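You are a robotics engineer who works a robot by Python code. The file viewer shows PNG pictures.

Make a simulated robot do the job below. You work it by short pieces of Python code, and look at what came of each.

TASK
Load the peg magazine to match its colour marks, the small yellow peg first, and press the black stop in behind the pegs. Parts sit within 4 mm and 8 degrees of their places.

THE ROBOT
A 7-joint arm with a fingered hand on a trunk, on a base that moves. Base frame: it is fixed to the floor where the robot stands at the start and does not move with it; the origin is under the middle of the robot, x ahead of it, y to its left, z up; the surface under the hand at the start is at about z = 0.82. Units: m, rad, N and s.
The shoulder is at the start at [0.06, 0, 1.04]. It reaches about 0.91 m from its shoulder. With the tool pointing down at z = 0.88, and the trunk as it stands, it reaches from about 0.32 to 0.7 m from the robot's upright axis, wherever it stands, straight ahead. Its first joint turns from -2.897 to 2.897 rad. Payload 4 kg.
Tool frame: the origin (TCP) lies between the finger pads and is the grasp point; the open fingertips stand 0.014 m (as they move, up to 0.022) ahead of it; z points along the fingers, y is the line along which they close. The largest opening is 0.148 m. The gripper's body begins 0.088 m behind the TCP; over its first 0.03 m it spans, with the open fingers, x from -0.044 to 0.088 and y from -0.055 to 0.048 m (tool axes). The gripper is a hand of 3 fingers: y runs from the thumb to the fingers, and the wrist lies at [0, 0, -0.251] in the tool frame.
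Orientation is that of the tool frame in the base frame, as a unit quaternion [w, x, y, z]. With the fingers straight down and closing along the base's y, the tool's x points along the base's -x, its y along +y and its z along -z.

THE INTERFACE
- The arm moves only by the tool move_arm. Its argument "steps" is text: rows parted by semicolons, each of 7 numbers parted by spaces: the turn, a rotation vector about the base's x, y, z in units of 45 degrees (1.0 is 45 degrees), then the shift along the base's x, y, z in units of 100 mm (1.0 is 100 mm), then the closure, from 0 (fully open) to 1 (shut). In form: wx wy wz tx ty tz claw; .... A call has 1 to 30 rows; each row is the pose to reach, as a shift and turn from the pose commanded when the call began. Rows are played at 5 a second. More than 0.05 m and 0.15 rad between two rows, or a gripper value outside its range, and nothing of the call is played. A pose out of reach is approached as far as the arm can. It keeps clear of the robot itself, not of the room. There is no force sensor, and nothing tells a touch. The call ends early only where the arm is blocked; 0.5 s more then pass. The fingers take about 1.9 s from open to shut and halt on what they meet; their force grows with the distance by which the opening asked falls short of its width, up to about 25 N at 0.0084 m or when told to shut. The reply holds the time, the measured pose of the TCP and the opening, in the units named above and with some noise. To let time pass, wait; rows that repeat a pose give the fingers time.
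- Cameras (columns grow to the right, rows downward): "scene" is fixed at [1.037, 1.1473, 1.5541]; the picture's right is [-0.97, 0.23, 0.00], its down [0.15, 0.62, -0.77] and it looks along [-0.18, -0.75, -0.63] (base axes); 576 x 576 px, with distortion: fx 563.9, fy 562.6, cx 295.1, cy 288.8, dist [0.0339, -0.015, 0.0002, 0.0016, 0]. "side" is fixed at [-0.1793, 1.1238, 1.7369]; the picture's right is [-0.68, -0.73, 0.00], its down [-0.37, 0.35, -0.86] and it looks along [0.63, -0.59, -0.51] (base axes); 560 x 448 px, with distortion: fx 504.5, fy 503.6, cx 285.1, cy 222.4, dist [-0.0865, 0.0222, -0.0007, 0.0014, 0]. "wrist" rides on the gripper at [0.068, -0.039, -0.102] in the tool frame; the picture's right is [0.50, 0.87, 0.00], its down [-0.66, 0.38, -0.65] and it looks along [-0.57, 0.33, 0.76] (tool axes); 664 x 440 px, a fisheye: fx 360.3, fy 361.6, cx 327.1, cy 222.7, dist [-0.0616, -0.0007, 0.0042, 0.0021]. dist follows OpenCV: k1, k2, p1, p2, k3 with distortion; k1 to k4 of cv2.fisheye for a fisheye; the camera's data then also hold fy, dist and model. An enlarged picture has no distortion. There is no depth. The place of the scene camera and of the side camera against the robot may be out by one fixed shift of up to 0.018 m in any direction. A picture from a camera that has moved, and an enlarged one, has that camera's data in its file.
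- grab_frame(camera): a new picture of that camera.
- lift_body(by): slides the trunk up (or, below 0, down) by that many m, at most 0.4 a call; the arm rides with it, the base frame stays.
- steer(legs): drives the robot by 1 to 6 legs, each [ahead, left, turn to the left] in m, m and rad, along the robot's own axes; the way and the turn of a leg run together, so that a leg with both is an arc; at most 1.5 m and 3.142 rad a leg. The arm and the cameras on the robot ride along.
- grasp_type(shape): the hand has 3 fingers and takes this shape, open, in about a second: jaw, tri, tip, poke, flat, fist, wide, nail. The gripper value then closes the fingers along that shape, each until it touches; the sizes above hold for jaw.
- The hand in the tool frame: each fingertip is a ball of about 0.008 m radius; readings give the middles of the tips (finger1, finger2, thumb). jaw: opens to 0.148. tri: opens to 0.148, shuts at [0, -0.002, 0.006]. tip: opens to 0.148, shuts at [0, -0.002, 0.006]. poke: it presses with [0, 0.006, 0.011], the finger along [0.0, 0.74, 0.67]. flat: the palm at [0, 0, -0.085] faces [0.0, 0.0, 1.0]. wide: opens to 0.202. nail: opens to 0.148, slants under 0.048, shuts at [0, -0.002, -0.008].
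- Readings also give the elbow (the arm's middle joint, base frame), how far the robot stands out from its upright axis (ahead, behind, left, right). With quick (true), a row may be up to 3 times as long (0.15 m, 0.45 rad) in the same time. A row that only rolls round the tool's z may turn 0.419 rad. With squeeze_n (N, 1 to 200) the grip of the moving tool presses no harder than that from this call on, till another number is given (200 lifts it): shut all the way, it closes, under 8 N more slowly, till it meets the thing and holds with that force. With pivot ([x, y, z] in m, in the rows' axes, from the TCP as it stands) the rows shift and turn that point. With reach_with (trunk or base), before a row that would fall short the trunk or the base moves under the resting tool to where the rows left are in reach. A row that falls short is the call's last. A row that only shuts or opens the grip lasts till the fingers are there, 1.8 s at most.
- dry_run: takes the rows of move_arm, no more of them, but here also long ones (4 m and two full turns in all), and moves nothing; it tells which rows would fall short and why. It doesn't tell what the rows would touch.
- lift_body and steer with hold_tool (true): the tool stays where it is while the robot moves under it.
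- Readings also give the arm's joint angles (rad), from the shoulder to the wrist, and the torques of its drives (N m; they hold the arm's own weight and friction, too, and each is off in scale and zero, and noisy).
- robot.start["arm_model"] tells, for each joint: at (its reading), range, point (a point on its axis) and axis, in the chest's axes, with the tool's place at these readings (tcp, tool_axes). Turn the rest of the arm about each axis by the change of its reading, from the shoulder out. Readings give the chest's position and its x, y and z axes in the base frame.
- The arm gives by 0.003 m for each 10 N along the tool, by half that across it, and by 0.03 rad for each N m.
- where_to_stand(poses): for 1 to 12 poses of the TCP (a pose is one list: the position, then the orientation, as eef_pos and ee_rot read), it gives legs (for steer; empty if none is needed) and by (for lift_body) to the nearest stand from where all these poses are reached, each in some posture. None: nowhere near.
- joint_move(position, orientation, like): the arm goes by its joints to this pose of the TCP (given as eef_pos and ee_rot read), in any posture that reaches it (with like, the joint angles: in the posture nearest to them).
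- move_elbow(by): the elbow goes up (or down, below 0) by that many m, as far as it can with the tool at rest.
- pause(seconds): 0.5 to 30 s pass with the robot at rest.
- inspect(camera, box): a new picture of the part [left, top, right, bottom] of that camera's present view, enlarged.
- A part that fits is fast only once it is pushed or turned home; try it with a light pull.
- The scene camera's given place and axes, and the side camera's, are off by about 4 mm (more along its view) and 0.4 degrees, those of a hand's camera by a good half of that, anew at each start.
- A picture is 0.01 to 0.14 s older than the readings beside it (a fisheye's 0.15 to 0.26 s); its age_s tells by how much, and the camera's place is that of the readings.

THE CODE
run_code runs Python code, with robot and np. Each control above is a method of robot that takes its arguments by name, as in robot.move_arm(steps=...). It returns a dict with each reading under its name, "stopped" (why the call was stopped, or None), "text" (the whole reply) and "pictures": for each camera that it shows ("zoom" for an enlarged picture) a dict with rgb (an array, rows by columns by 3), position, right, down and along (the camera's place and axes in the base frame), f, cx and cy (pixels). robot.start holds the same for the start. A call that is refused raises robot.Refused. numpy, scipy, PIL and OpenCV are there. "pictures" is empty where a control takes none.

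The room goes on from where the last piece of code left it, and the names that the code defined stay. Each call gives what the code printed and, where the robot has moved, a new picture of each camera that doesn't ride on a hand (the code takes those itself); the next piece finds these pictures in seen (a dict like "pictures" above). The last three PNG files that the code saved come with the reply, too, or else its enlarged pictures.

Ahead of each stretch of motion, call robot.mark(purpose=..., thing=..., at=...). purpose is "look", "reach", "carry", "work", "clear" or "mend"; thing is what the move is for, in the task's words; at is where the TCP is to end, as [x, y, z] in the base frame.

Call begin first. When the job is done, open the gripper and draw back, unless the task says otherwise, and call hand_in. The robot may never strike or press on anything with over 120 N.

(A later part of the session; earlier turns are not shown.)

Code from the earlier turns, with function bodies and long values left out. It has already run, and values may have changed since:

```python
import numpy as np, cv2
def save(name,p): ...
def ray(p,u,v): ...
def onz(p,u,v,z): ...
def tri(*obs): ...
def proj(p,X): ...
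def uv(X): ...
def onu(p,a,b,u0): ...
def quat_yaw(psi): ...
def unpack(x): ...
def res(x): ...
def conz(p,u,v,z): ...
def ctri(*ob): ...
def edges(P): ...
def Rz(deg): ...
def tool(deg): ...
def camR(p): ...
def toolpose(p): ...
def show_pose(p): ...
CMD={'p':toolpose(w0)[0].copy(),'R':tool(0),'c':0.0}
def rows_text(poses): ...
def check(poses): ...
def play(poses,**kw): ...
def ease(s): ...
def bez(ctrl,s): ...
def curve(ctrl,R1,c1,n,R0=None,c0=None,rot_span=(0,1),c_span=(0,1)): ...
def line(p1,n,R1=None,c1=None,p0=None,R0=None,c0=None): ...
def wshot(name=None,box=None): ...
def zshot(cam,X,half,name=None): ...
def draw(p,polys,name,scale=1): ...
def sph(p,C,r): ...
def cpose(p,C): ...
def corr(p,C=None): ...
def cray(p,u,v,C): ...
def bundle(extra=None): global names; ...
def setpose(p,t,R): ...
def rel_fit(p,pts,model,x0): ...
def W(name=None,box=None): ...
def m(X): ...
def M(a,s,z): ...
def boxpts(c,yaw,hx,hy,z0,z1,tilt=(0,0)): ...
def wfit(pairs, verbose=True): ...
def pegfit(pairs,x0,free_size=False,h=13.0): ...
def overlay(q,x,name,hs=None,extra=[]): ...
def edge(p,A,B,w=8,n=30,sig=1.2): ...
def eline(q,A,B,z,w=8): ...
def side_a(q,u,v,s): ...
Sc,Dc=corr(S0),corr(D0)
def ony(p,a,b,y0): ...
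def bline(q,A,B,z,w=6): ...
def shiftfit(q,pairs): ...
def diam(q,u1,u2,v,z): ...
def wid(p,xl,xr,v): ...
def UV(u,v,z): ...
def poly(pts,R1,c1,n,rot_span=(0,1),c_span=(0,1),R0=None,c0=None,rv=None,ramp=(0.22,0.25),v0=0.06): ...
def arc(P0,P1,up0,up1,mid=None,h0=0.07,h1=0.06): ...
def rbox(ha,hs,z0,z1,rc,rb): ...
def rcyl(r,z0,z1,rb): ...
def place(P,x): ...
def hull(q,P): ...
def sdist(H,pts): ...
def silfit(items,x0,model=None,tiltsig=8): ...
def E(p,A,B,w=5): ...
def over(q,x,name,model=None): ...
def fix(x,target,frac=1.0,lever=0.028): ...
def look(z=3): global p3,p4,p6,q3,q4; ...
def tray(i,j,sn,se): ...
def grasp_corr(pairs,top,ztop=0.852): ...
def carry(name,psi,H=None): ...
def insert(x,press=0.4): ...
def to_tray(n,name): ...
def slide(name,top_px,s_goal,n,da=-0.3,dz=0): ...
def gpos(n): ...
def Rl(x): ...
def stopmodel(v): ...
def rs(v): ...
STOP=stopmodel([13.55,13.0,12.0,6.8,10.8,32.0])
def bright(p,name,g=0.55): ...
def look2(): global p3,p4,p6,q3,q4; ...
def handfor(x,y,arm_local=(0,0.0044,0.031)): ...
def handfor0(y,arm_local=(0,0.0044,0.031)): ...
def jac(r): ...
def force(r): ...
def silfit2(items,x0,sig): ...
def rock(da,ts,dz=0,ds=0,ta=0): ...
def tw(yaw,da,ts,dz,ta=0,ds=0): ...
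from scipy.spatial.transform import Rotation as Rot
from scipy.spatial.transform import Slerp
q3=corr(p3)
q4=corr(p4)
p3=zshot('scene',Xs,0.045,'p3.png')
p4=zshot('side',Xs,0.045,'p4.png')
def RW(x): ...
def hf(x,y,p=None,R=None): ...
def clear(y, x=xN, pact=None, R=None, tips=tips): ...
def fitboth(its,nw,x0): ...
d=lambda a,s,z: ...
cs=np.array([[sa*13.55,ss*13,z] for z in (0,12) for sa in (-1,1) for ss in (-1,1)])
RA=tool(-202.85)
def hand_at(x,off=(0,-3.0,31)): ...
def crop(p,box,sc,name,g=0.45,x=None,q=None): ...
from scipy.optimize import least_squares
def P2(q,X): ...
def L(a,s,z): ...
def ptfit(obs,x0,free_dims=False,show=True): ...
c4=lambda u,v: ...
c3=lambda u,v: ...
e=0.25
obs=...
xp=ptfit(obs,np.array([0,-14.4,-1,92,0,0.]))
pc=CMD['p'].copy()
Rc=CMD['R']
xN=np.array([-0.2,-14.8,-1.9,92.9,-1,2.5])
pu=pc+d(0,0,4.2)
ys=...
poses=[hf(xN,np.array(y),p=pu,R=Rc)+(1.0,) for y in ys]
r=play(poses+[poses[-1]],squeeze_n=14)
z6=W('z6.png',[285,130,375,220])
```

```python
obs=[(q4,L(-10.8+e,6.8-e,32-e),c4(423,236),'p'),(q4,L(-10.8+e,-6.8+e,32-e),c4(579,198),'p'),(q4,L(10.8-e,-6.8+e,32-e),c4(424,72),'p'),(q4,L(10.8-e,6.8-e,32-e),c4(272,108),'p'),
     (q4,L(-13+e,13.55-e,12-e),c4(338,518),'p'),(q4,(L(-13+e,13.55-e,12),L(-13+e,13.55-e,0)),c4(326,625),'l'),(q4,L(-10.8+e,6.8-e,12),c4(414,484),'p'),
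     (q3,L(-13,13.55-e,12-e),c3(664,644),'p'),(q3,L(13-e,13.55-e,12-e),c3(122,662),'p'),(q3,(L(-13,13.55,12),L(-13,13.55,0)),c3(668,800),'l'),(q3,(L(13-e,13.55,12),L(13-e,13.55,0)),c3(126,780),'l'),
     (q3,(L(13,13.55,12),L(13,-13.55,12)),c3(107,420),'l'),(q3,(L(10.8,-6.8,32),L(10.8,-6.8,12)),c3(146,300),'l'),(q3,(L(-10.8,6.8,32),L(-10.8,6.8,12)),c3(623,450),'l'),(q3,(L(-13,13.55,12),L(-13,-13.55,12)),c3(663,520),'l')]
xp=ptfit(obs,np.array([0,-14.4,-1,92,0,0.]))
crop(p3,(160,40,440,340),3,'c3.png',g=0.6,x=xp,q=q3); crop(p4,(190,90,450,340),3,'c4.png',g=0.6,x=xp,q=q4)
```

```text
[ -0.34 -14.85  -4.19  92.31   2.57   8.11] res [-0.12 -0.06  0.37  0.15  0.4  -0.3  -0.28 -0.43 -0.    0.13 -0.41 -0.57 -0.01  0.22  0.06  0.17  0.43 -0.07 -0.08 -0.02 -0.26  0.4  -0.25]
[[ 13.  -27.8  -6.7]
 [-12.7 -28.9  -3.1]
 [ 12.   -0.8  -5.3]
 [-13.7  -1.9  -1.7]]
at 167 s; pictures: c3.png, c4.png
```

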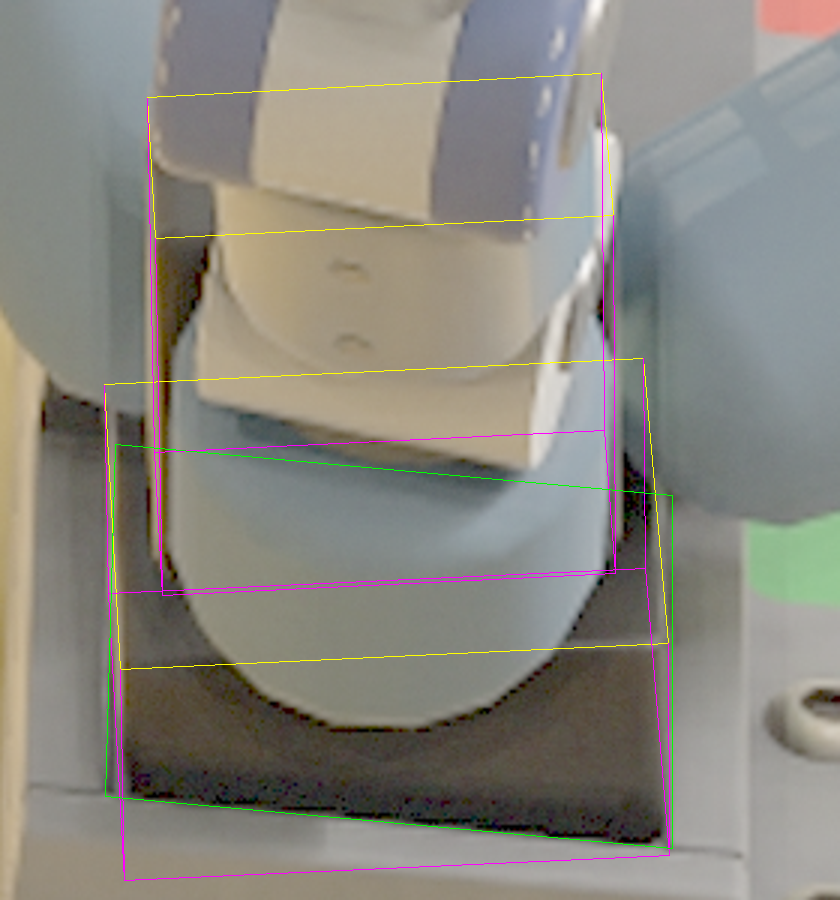

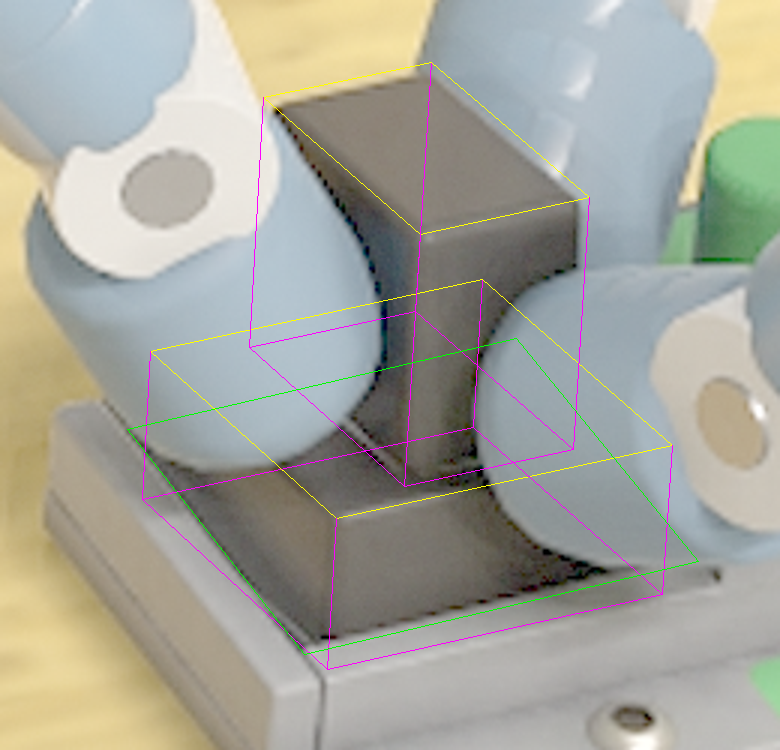

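```python
pc=CMD['p'].copy(); Rc=CMD['R']
pu=M(-1.3,-19.6,23.6)
poses=[(pc+(pu-pc)*0.55,Rc,1.0),(pu,Rc,1.0),(pu,Rc,0.79),(pu,Rc,0.79)]
pB=M(-0.7,-14.0,46.0); sl=Slerp([0,1],Rot.concatenate([Rc,RA]))
for u,v,t in [(0.0,0.12,0.1),(0.12,0.4,0.35),(0.45,0.72,0.65),(0.85,0.93,0.9),(1,1,1)]:
    pp=pu+(pB-pu)*np.array([u,u,v]); poses.append((pp,sl(t),0.78))
print(check(poses))
robot.mark(purpose='mend',thing='black stop',at=list(map(float,pB)))
r=play(poses+[poses[-1]])
print(r['stopped'],m(CMD['p']),m(np.array(r['eef_pos'])),r['fingertips']); force(r)
look2()
```

```text
[np.float64(0.0074050342335467536), 0.06578870273206874]
{'stopped': None, 'time_s': 169.5, 'eef_pos': [0.5247, 0.1662, 0.8725], 'ee_rot': [-0.002, 0.98, -0.199, -0.002], 'grip_width': 0.0319, 'joint angles': [0.836, 0.937, -0.59, 1.548, 0.63, 0.857, -0.056], 'joint torques': [0.01, -16.56, -3.93, -4.68, -0.02, 0.14, 0.03], 'fingertips': [[0.0206, 0.0118, 0.0056], [-0.0211, 0.0126, 0.0058], [0.0005, -0.0239, 0.0054]]}
None [ -0.7 -14.   46. ] [ -0.62 -14.42  45.18] [[0.0206, 0.0118, 0.0056], [-0.0211, 0.0126, 0.0058], [0.0005, -0.0239, 0.0054]]
force on stop a,s,z [ 0.2 -1.1 -1.7] chest z 1.1387
at 169 s; pictures: scene, side, p6.png, p3.png, p4.png
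```

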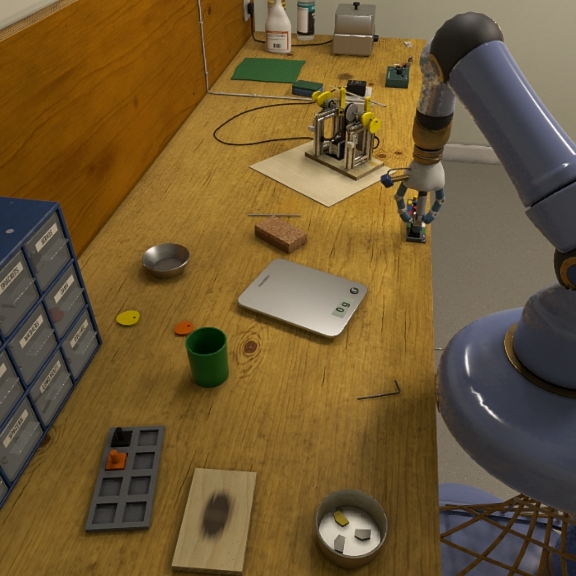

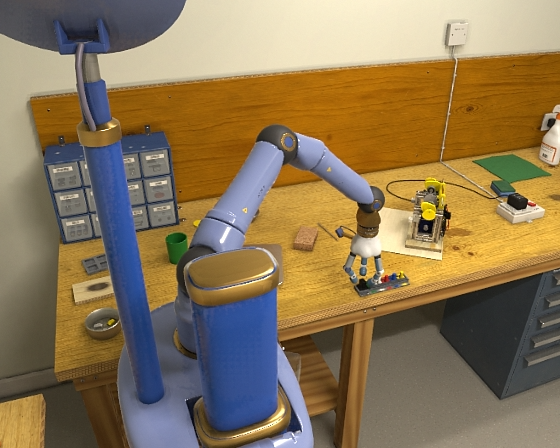

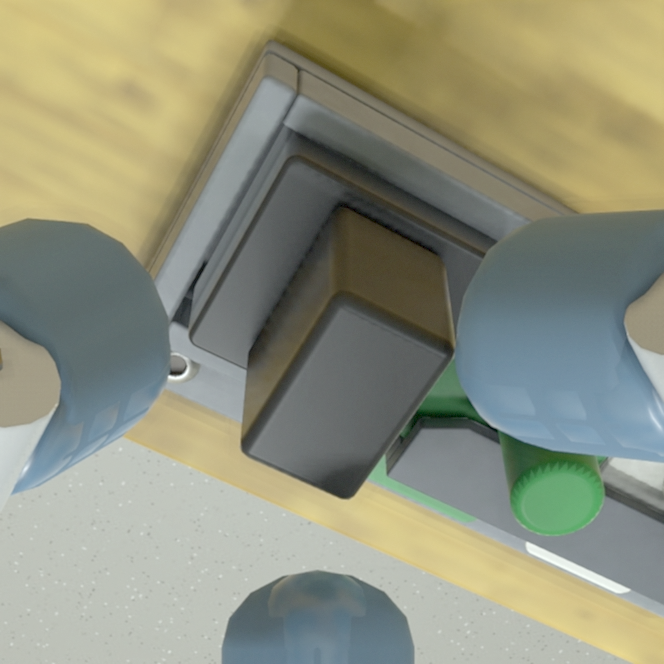

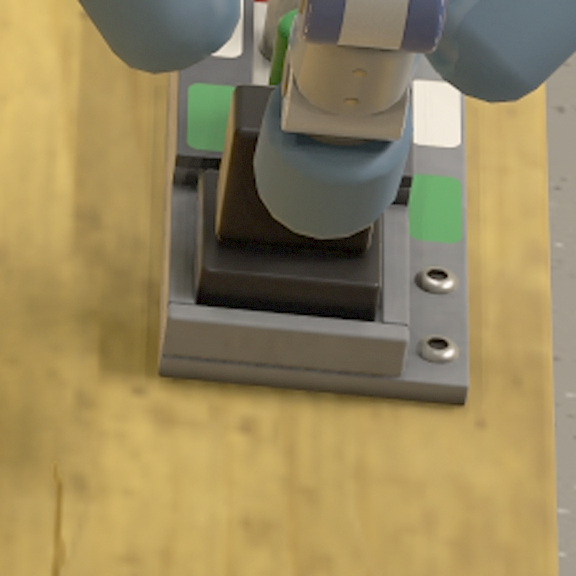

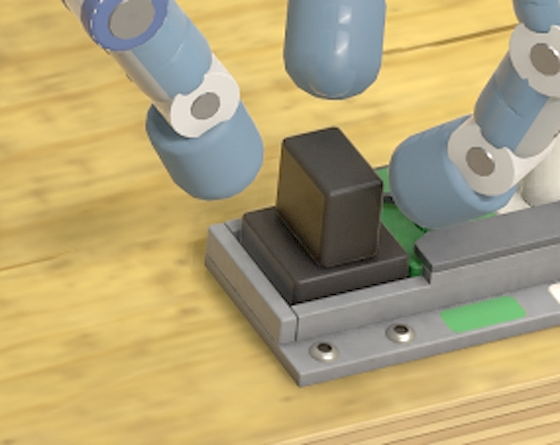

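```python
crop(p3,(160,40,440,340),3,'c3.png',g=0.6); crop(p4,(190,90,450,340),3,'c4.png',g=0.6)
its=[(q3,'b',E(q3,(382,235),(379,285),2)),(q3,'f',E(q3,(238,85),(270,87),2)),(q3,'f',E(q3,(232,100),(217,210),2)),
     (q4,'f',E(q4,(288,138),(329,127),3)),(q4,'f',E(q4,(341,131),(378,174),3)),(q4,'f',E(q4,(281,148),(276,200),3)),(q4,'b',E(q4,(248,213),(272,206),2)),(q4,'b',E(q4,(243,219),(241,237),2))]
xf=np.array(silfit2(its,np.array([0,-14.4,-5.5,90,0,0.]),np.array([2,1,5,2,2,2])))
over(q4,xf,'o4.png',STOP)
```

```text
rough edge (382, 235) (379, 285) 0.89
[  0.4  -15.1   -6.82  88.86  -0.64   0.46] [0.14 0.18 0.1  0.53 0.47 0.45] [ 0.31 -0.12 -0.15 -0.02  0.12  0.1  -0.12 -0.03 -0.15  0.13 -0.05  0.13  0.09  0.22 -0.02 -0.18]
at 169 s; pictures: c3.png, c4.png, o4.png
```

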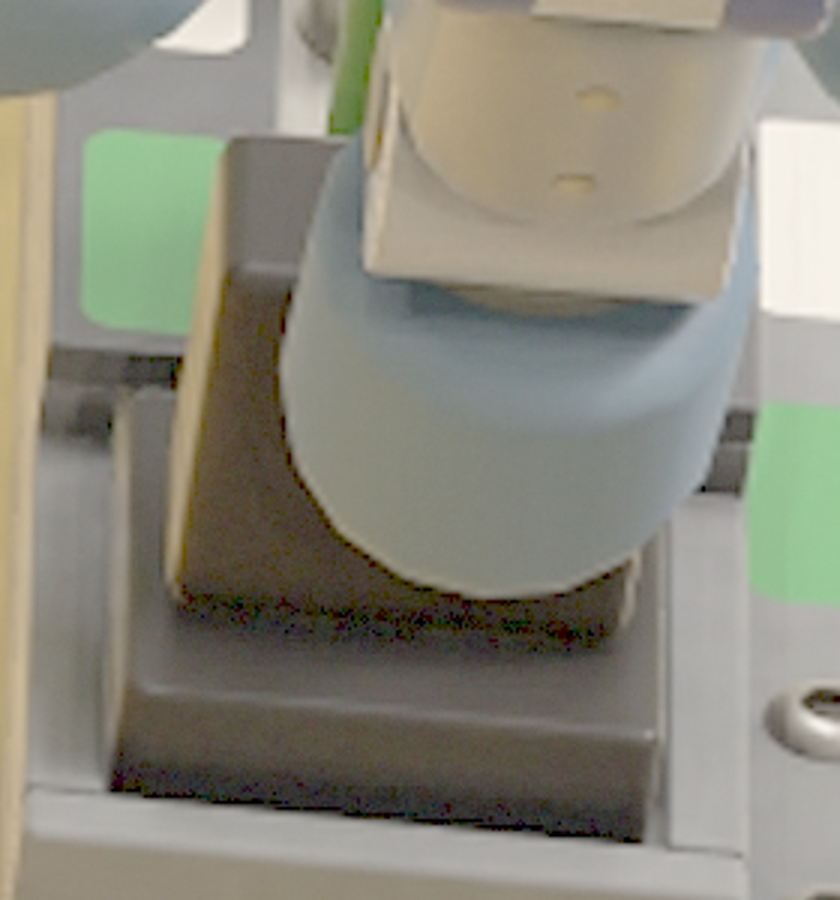

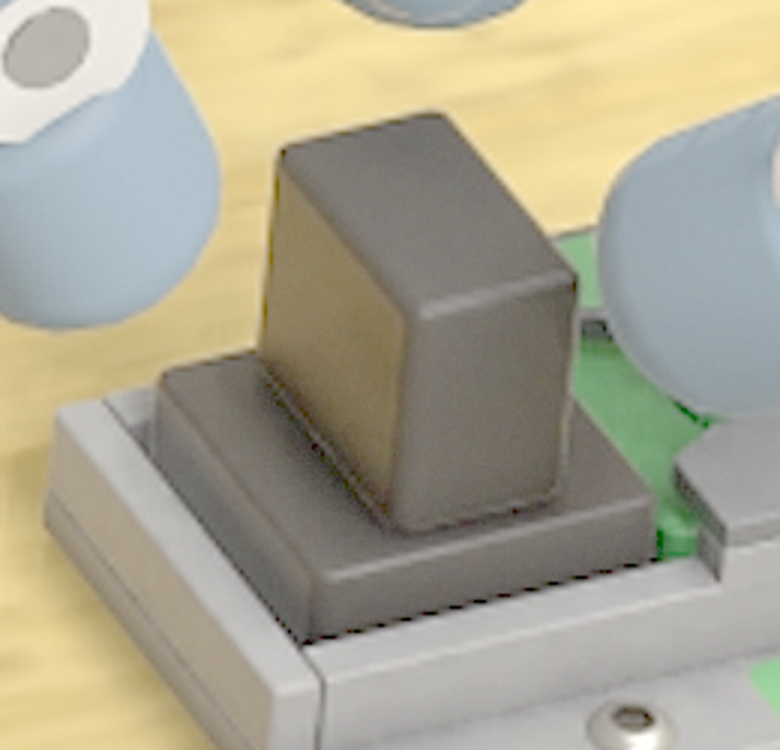

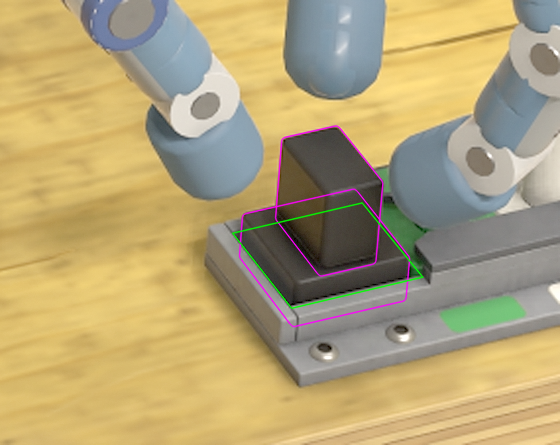

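```python
pg=M(-0.3,-9.9,25.0)
path=[(-0.6,-13.3,44,0.74),(-0.5,-11.8,38.5,0.72),(-0.4,-10.5,32,0.72),(-0.3,-10,27,0.73),(-0.3,-9.9,25,0.75)]
poses=[(M(a,s,z),RA,c) for a,s,z,c in path]+[(pg,RA,0.79),(pg,RA,1.0),(pg,RA,1.0)]
robot.mark(purpose='reach',thing='black stop',at=list(map(float,pg)))
r=play(poses,squeeze_n=22)
print(r['stopped'],m(CMD['p']),m(np.array(r['eef_pos'])),r['fingertips']); force(r)
look2()
```

```text
{'stopped': None, 'time_s': 172.0, 'eef_pos': [0.5261, 0.1696, 0.8515], 'ee_rot': [-0.001, 0.98, -0.2, -0.003], 'grip_width': 0.0285, 'joint angles': [0.841, 0.965, -0.567, 1.564, 0.649, 0.813, -0.066], 'joint torques': [-0.23, -17.12, -2.91, -3.29, 0.01, 0.7, -0.02], 'fingertips': [[0.0153, 0.0048, 0.0024], [-0.0162, 0.0046, 0.0027], [0.0, -0.0117, -0.0007]]}
None [-0.3 -9.9 25. ] [ -0.65 -10.74  24.18] [[0.0153, 0.0048, 0.0024], [-0.0162, 0.0046, 0.0027], [0.0, -0.0117, -0.0007]]
force on stop a,s,z [-0.1  2.9  0.6] chest z 1.1387
at 172 s; pictures: scene, side, p6.png, p3.png, p4.png
```

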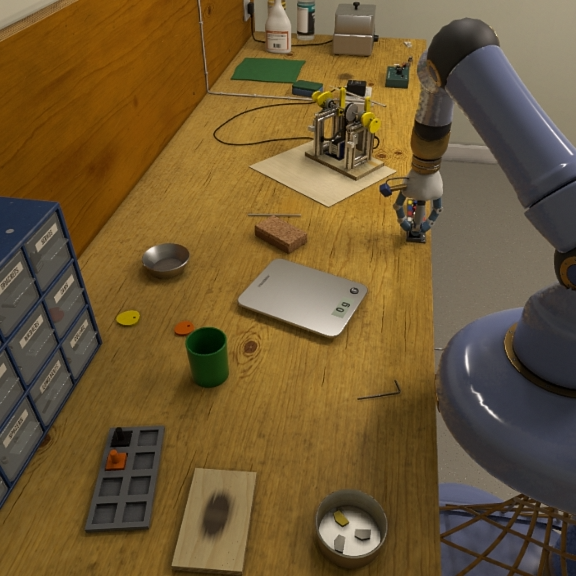

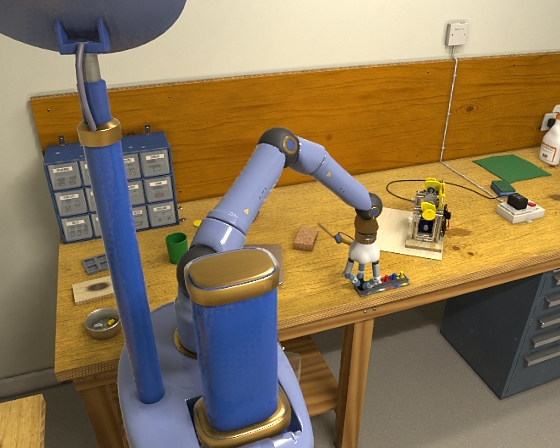

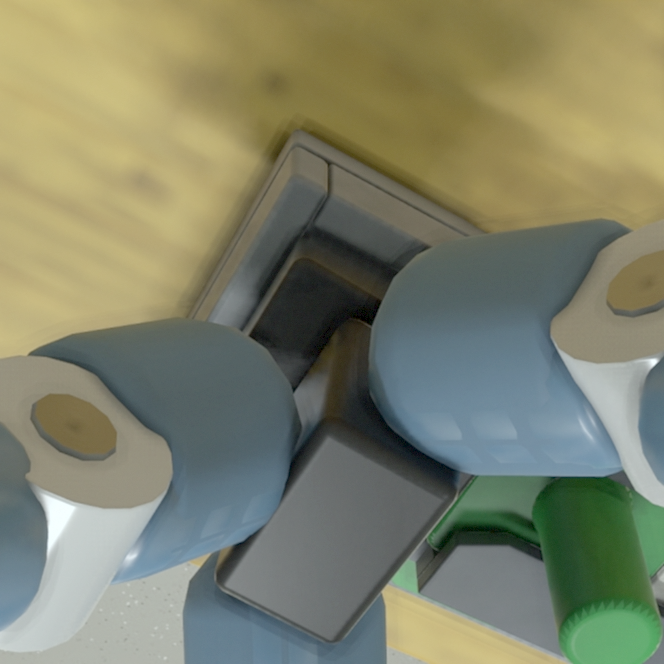

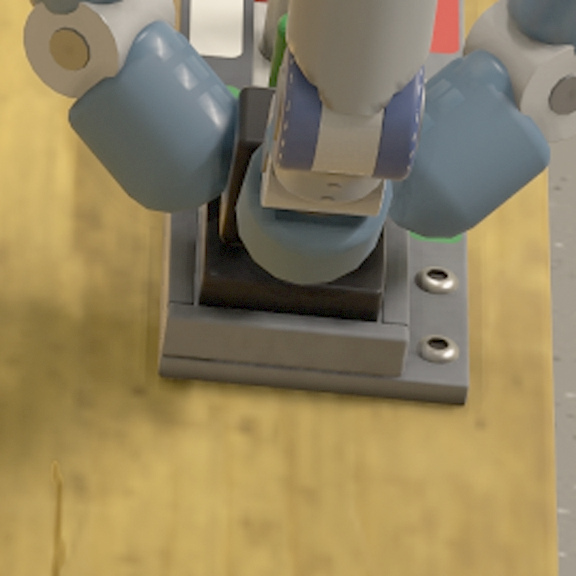

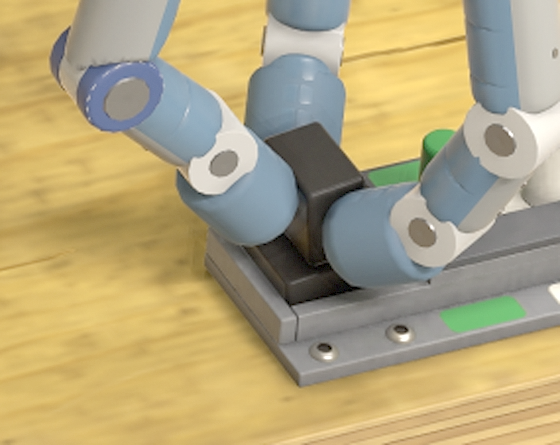

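```python
path=[(-0.3,-11.3,24.2),(-0.3,-12.9,22.9),(-0.3,-13.8,21.2),(-0.3,-13.9,19.0),(-0.3,-13.9,16.6),(-0.3,-13.9,14.4),(-0.3,-13.9,13.0)]
poses=[(M(a,s,z),RA,1.0) for a,s,z in path]
robot.mark(purpose='work',thing='black stop',at=list(map(float,poses[-1][0])))
r=play(poses+[poses[-1]])
print(r['stopped'],m(CMD['p']),m(np.array(r['eef_pos'])),r['fingertips']); force(r)
look2()
```

```text
{'stopped': None, 'time_s': 173.7, 'eef_pos': [0.5254, 0.1669, 0.8482], 'ee_rot': [-0.001, 0.98, -0.2, -0.002], 'grip_width': 0.0301, 'joint angles': [0.852, 0.983, -0.562, 1.541, 0.651, 0.813, -0.065], 'joint torques': [0.41, -8.72, -0.8, -1.7, 0.23, -0.6, -0.05], 'fingertips': [[0.0158, 0.004, 0.0026], [-0.0159, 0.0034, 0.0017], [0.0002, -0.0099, -0.0002]]}
None [ -0.3 -13.9  13. ] [ -0.25 -13.5   20.88] [[0.0158, 0.004, 0.0026], [-0.0159, 0.0034, 0.0017], [0.0002, -0.0099, -0.0002]]
force on stop a,s,z [  1.   -3.1 -19.6] chest z 1.1376
at 174 s; pictures: scene, side, p6.png, p3.png, p4.png
```

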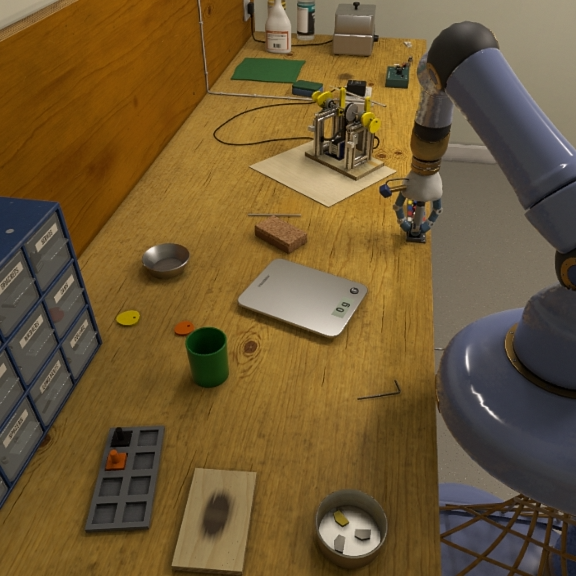

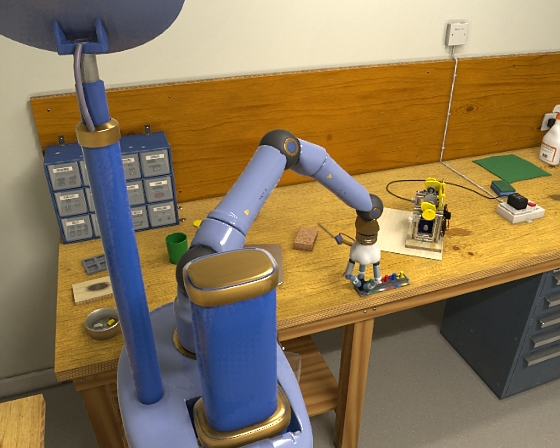

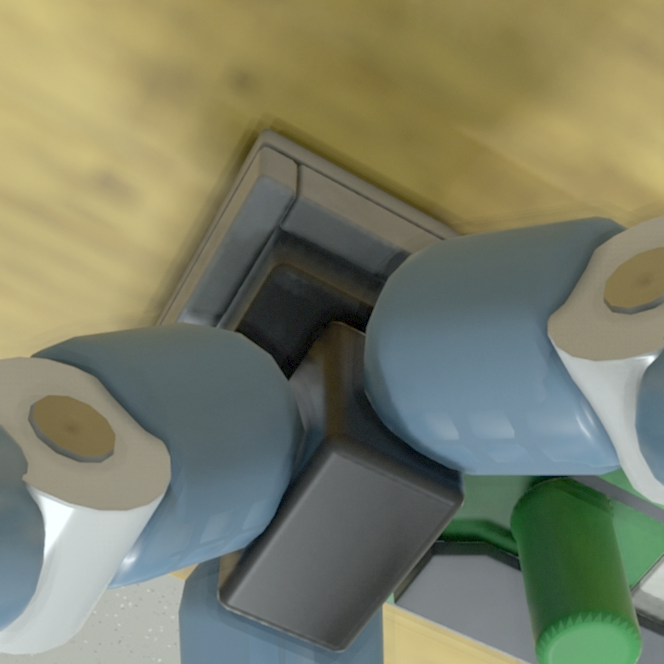

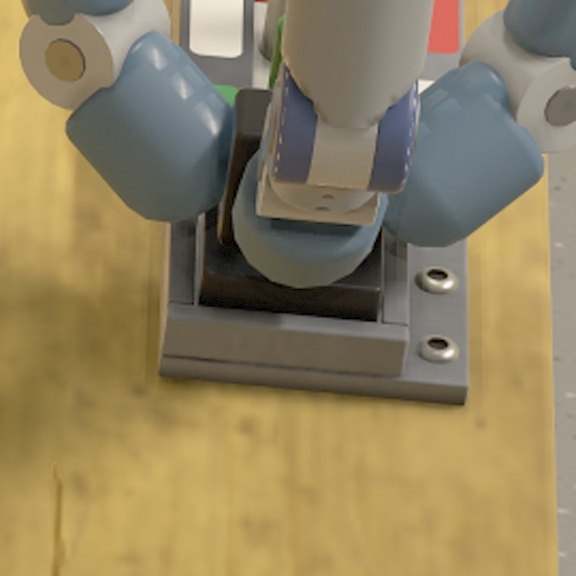

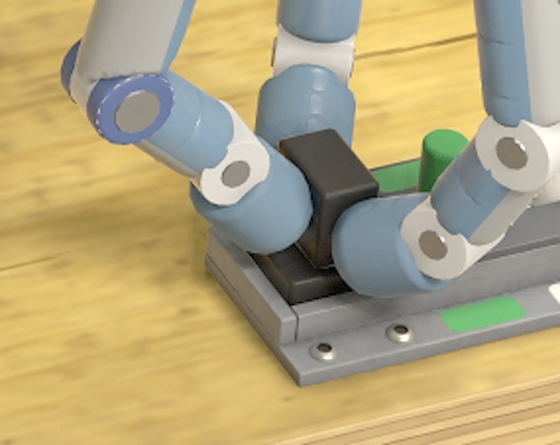

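```python
def depth(p3_,p4_,q3_,q4_,e4a,e4b,e3):
    its=[(q3_,'f',E(q3_,*e3,3)),(q4_,'f',E(q4_,*e4a,3)),(q4_,'f',E(q4_,*e4b,3))]
    return np.array(silfit2(its,np.array([0,-14.3,-6.8,90,0,0.]),np.array([1,2,5,1,0.3,0.3])))
print('at 20 N'); depth(p3,p4,q3,q4,((284,140),(326,129)),((337,133),(372,173)),((242,89),(268,91)))
poses=[(M(-0.3,-13.8,z),RA,1.0) for z in (11.2,9.0,7.2,6.4)]
robot.mark(purpose='work',thing='black stop',at=list(map(float,poses[-1][0])))
r=play(poses+[poses[-1]],squeeze_n=25)
print(r['stopped'],m(CMD['p']),m(np.array(r['eef_pos'])),r['fingertips']); force(r)
look2()
```

```text
at 20 N
[ -0.02 -13.65  -6.68  90.27  -0.03   0.  ] [0.37 0.3  0.31 0.65 0.29 0.29] [ 0.02  0.01 -0.04  0.03 -0.03 -0.  ]
{'stopped': None, 'time_s': 174.8, 'eef_pos': [0.526, 0.1668, 0.8461], 'ee_rot': [0.002, 0.98, -0.199, 0.0], 'grip_width': 0.0312, 'joint angles': [0.855, 0.986, -0.559, 1.539, 0.654, 0.808, -0.068], 'joint torques': [1.37, -2.91, 0.17, 1.01, -0.04, -0.79, 0.01], 'fingertips': [[0.0158, 0.004, 0.0026], [-0.0165, 0.004, 0.002], [0.0002, -0.0099, -0.0002]]}
None [ -0.3 -13.8   6.4] [  0.35 -13.36  18.78] [[0.0158, 0.004, 0.0026], [-0.0165, 0.004, 0.002], [0.0002, -0.0099, -0.0002]]
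force on stop a,s,z [ -0.6  -3.7 -31.1] chest z 1.1387
at 175 s; pictures: scene, side, p6.png, p3.png, p4.png
```

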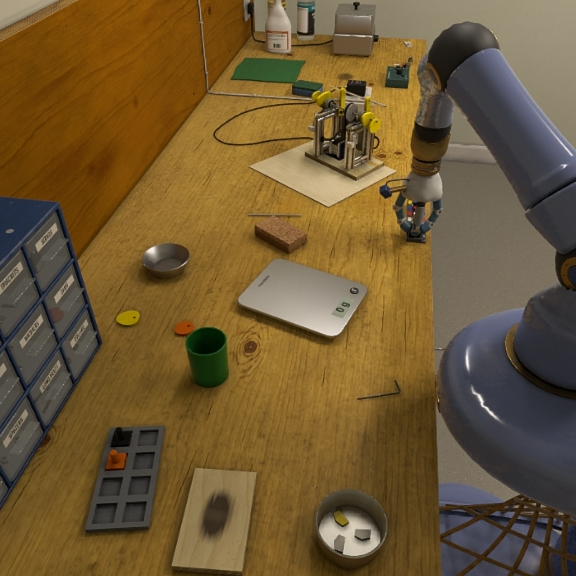

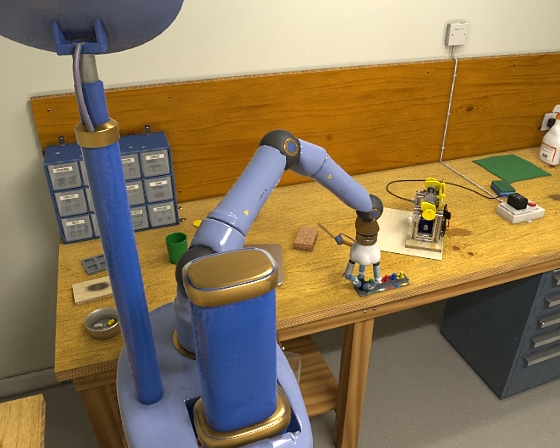

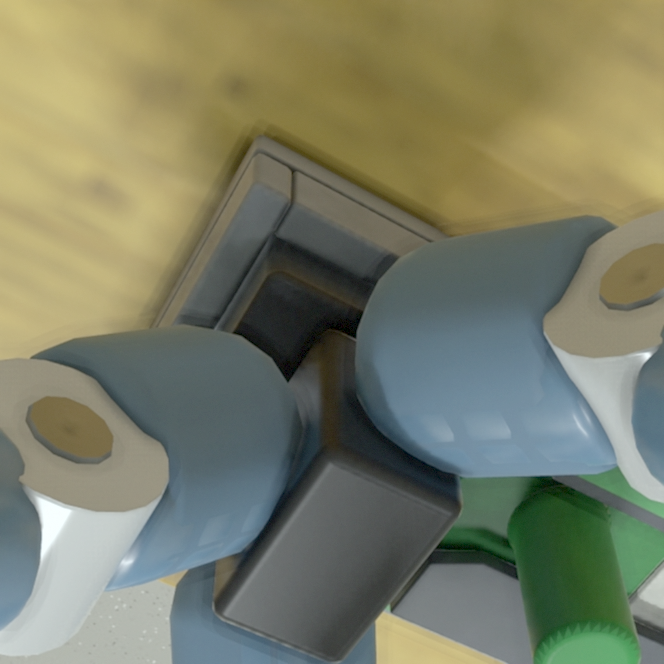

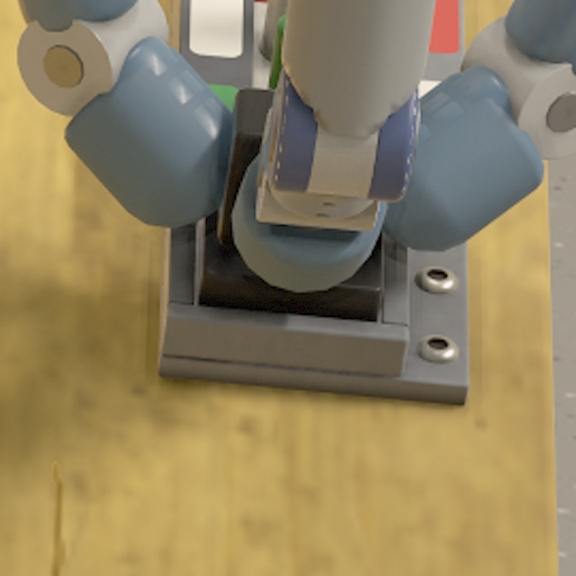

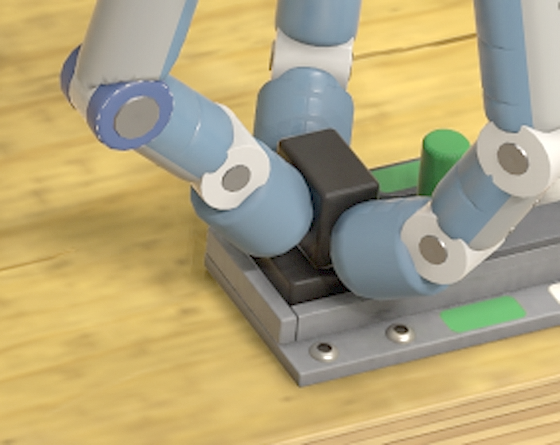

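```python
poses=[(M(-0.3,-13.8,z),RA,1.0) for z in (9.5,14.5,19,22,23.8,24.6)]
robot.mark(purpose='work',thing='black stop',at=list(map(float,poses[-1][0])))
r=play(poses+[poses[-1]])
print(r['stopped'],m(CMD['p']),m(np.array(r['eef_pos'])),r['fingertips']); force(r)
look2()
```

```text
{'stopped': None, 'time_s': 176.4, 'eef_pos': [0.5263, 0.1665, 0.85], 'ee_rot': [-0.003, 0.98, -0.2, -0.002], 'grip_width': 0.0286, 'joint angles': [0.85, 0.977, -0.562, 1.541, 0.644, 0.822, -0.059], 'joint torques': [-0.52, -20.26, -3.83, -6.04, 0.33, -0.04, -0.05], 'fingertips': [[0.0158, 0.004, 0.0026], [-0.0166, 0.0037, 0.0021], [-0.0005, -0.0116, 0.0004]]}
None [ -0.3 -13.8  24.6] [  0.74 -13.52  22.68] [[0.0158, 0.004, 0.0026], [-0.0166, 0.0037, 0.0021], [-0.0005, -0.0116, 0.0004]]
force on stop a,s,z [ 1.6 -0.5  5. ] chest z 1.1384
at 176 s; pictures: scene, side, p6.png, p3.png, p4.png
```

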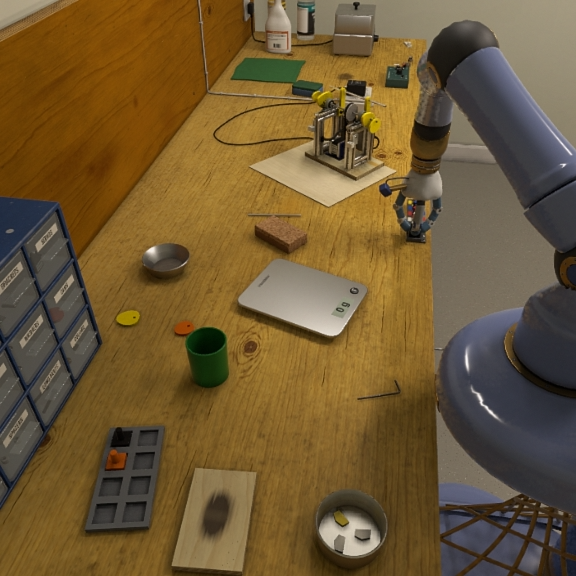

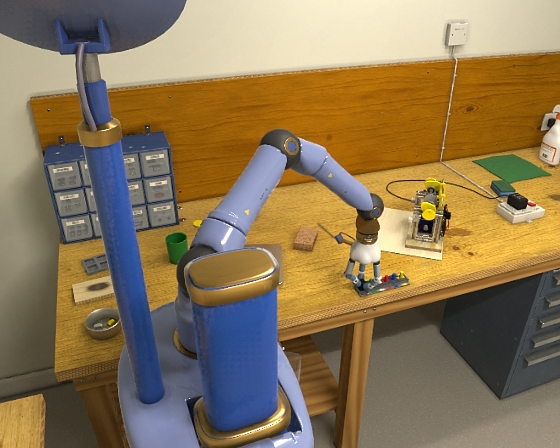

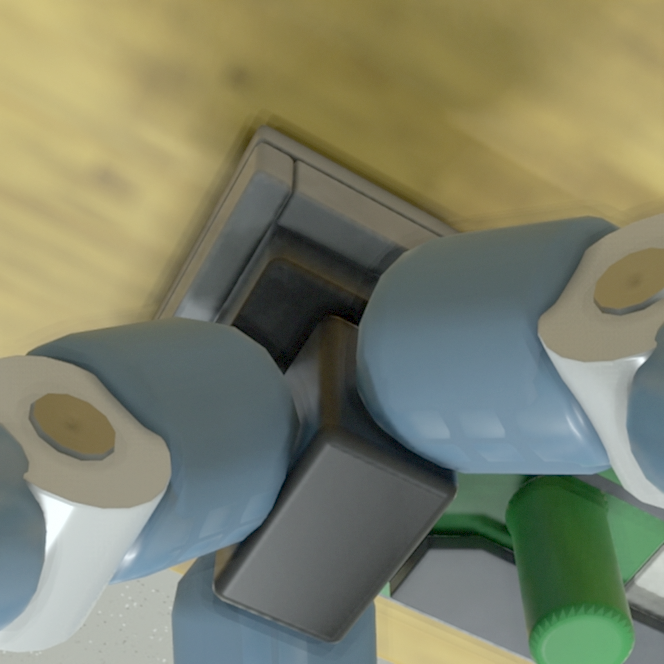

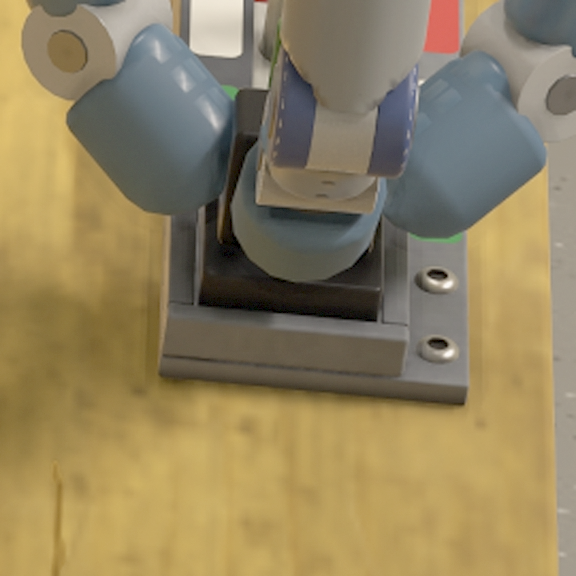

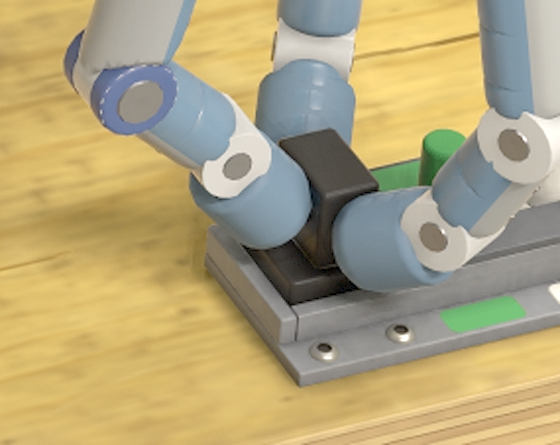

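```python
pr=M(-0.3,-13.8,22.8)
path=[(-0.3,-13.8,25.5,0.74),(-0.3,-13.8,33,0.72),(0,-13.5,48,0.66),(2,-12,70,0.56),(5,-9,95,0.45),(9,-5,118,0.34),(12,-2,136,0.23),(14,0,147,0.12),(15,0,152,0.0)]
poses=[(pr,RA,1.0),(pr,RA,0.76)]+[(M(a,s,z),RA,c) for a,s,z,c in path]
print(check(poses))
robot.mark(purpose='clear',thing='black stop',at=list(map(float,poses[-1][0])))
r=play(poses)
print(r['stopped'],m(np.array(r['eef_pos'])),r['grip_width'])
f4=zshot('side',M(0,-80,8),0.10,'f4.png'); f3=zshot('scene',M(0,-70,8),0.075,'f3.png')
look2()
bright(f4,'f4.png',0.7); bright(f3,'f3.png',0.7); w=W('w.png')
```

```text
[np.float64(0.02535744466621184), 0]
{'stopped': None, 'time_s': 179.7, 'eef_pos': [0.5449, 0.1728, 0.9796], 'ee_rot': [-0.002, 0.98, -0.199, -0.003], 'grip_width': 0.1064, 'joint angles': [0.744, 0.742, -0.674, 1.545, 0.506, 1.04, 0.056], 'joint torques': [0.54, -15.17, -3.35, -5.4, 0.08, 0.1, -0.03], 'fingertips': [[0.054, 0.0329, 0.0068], [-0.0548, 0.0313, 0.0057], [0.0001, -0.0639, 0.0065]]}
None [ 15.43  -0.5  152.28] 0.1064
at 180 s; pictures: scene, side, f4.png, f3.png, w.png
```

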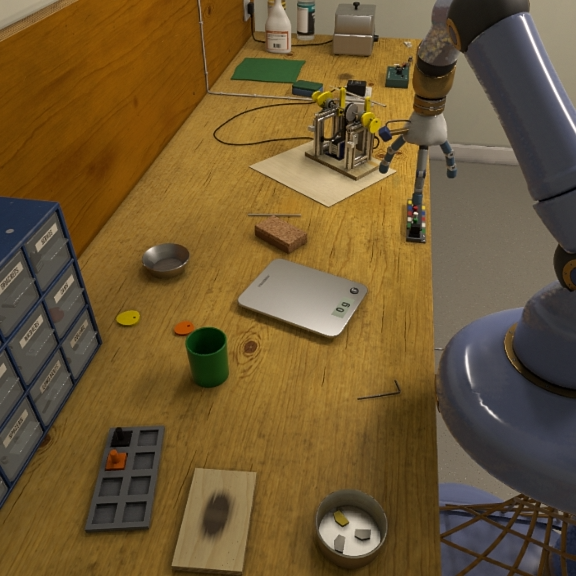

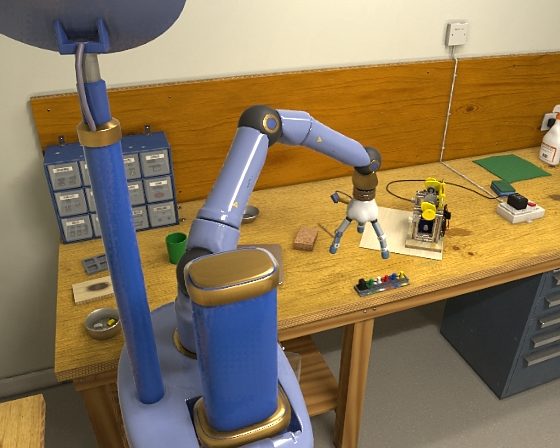

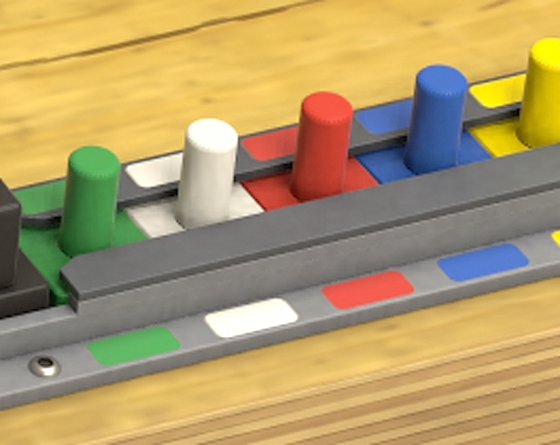

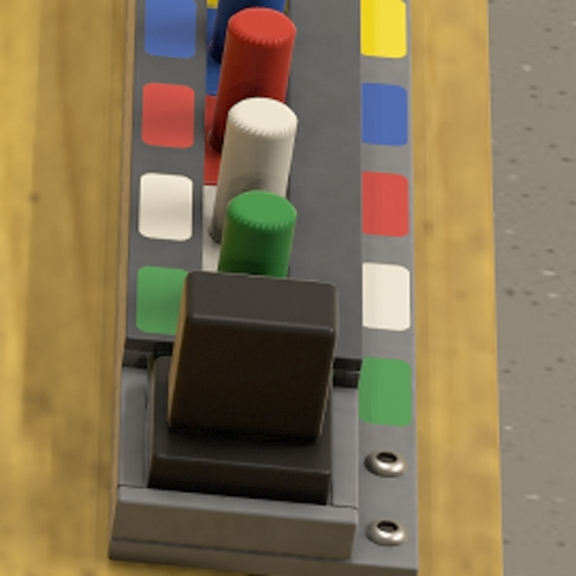

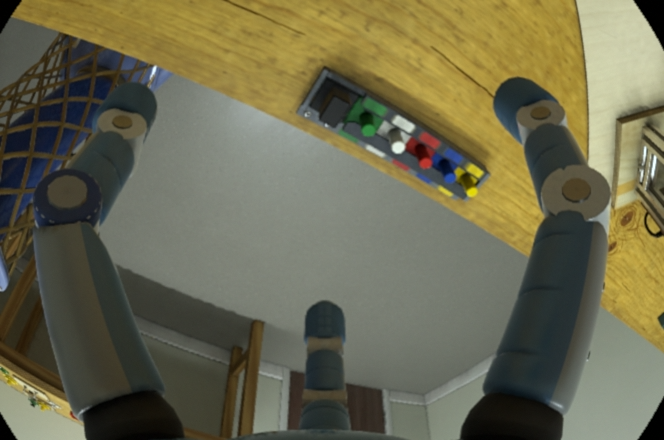

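```python
its=[(q3,'f',E(q3,(244,90),(375,99),3)),(q3,'f',E(q3,(233,105),(219,215),2)),(q3,'f',E(q3,(385,112),(373,230),2)),
     (q4,'f',E(q4,(284,140),(326,129),3)),(q4,'f',E(q4,(337,133),(372,173),3)),(q4,'f',E(q4,(277,150),(272,200),3)),(q4,'b',E(q4,(243,215),(266,208),2))]
xf=np.array(silfit2(its,np.array([0,-14,-6.7,90,0,0.]),np.array([2,2,5,3,3,3])))
over(q4,xf,'o4.png',STOP)
c=P2(Dc,M(0,-80,8)); g=robot.inspect(camera='side',box=[int(c[0]-40),int(c[1]-32),int(c[0]+40),int(c[1]+32)]); bright(g['pictures']['zoom'],'f4.png',0.75)
w=W('w.png',[285,20,505,240]); bright(w,'w.png',0.6)
```

```text
[  0.37 -13.79  -6.77  89.97  -0.15  -0.35] [0.18 0.3  0.1  0.66 0.69 0.47] [ 0.03 -0.02  0.21 -0.06  0.06  0.08 -0.06 -0.02 -0.04 -0.05 -0.02 -0.05 -0.    0.13]
at 180 s; pictures: o4.png, f4.png, w.png
```

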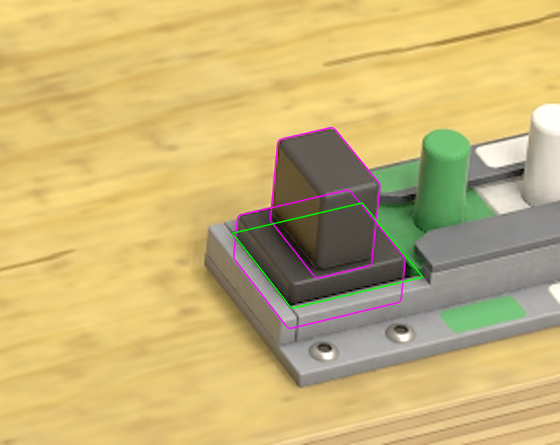

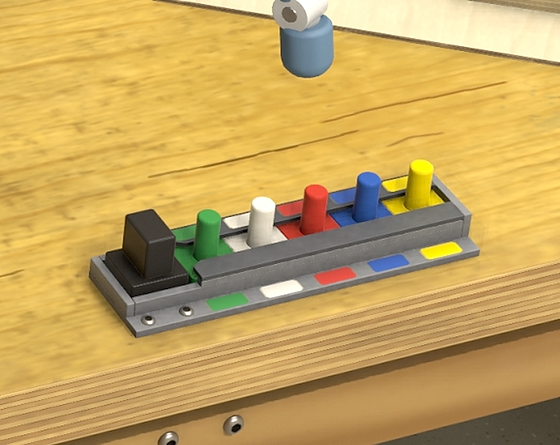

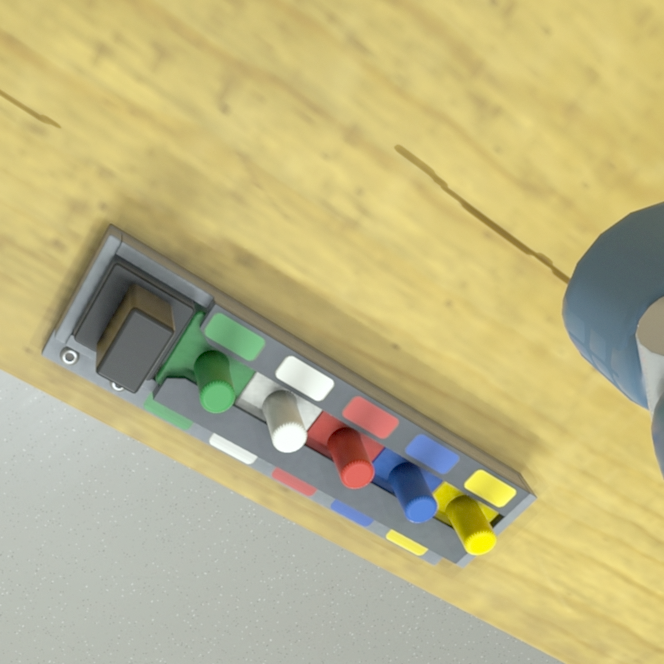

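Request:
hand_in()

```text
Handed in.
```

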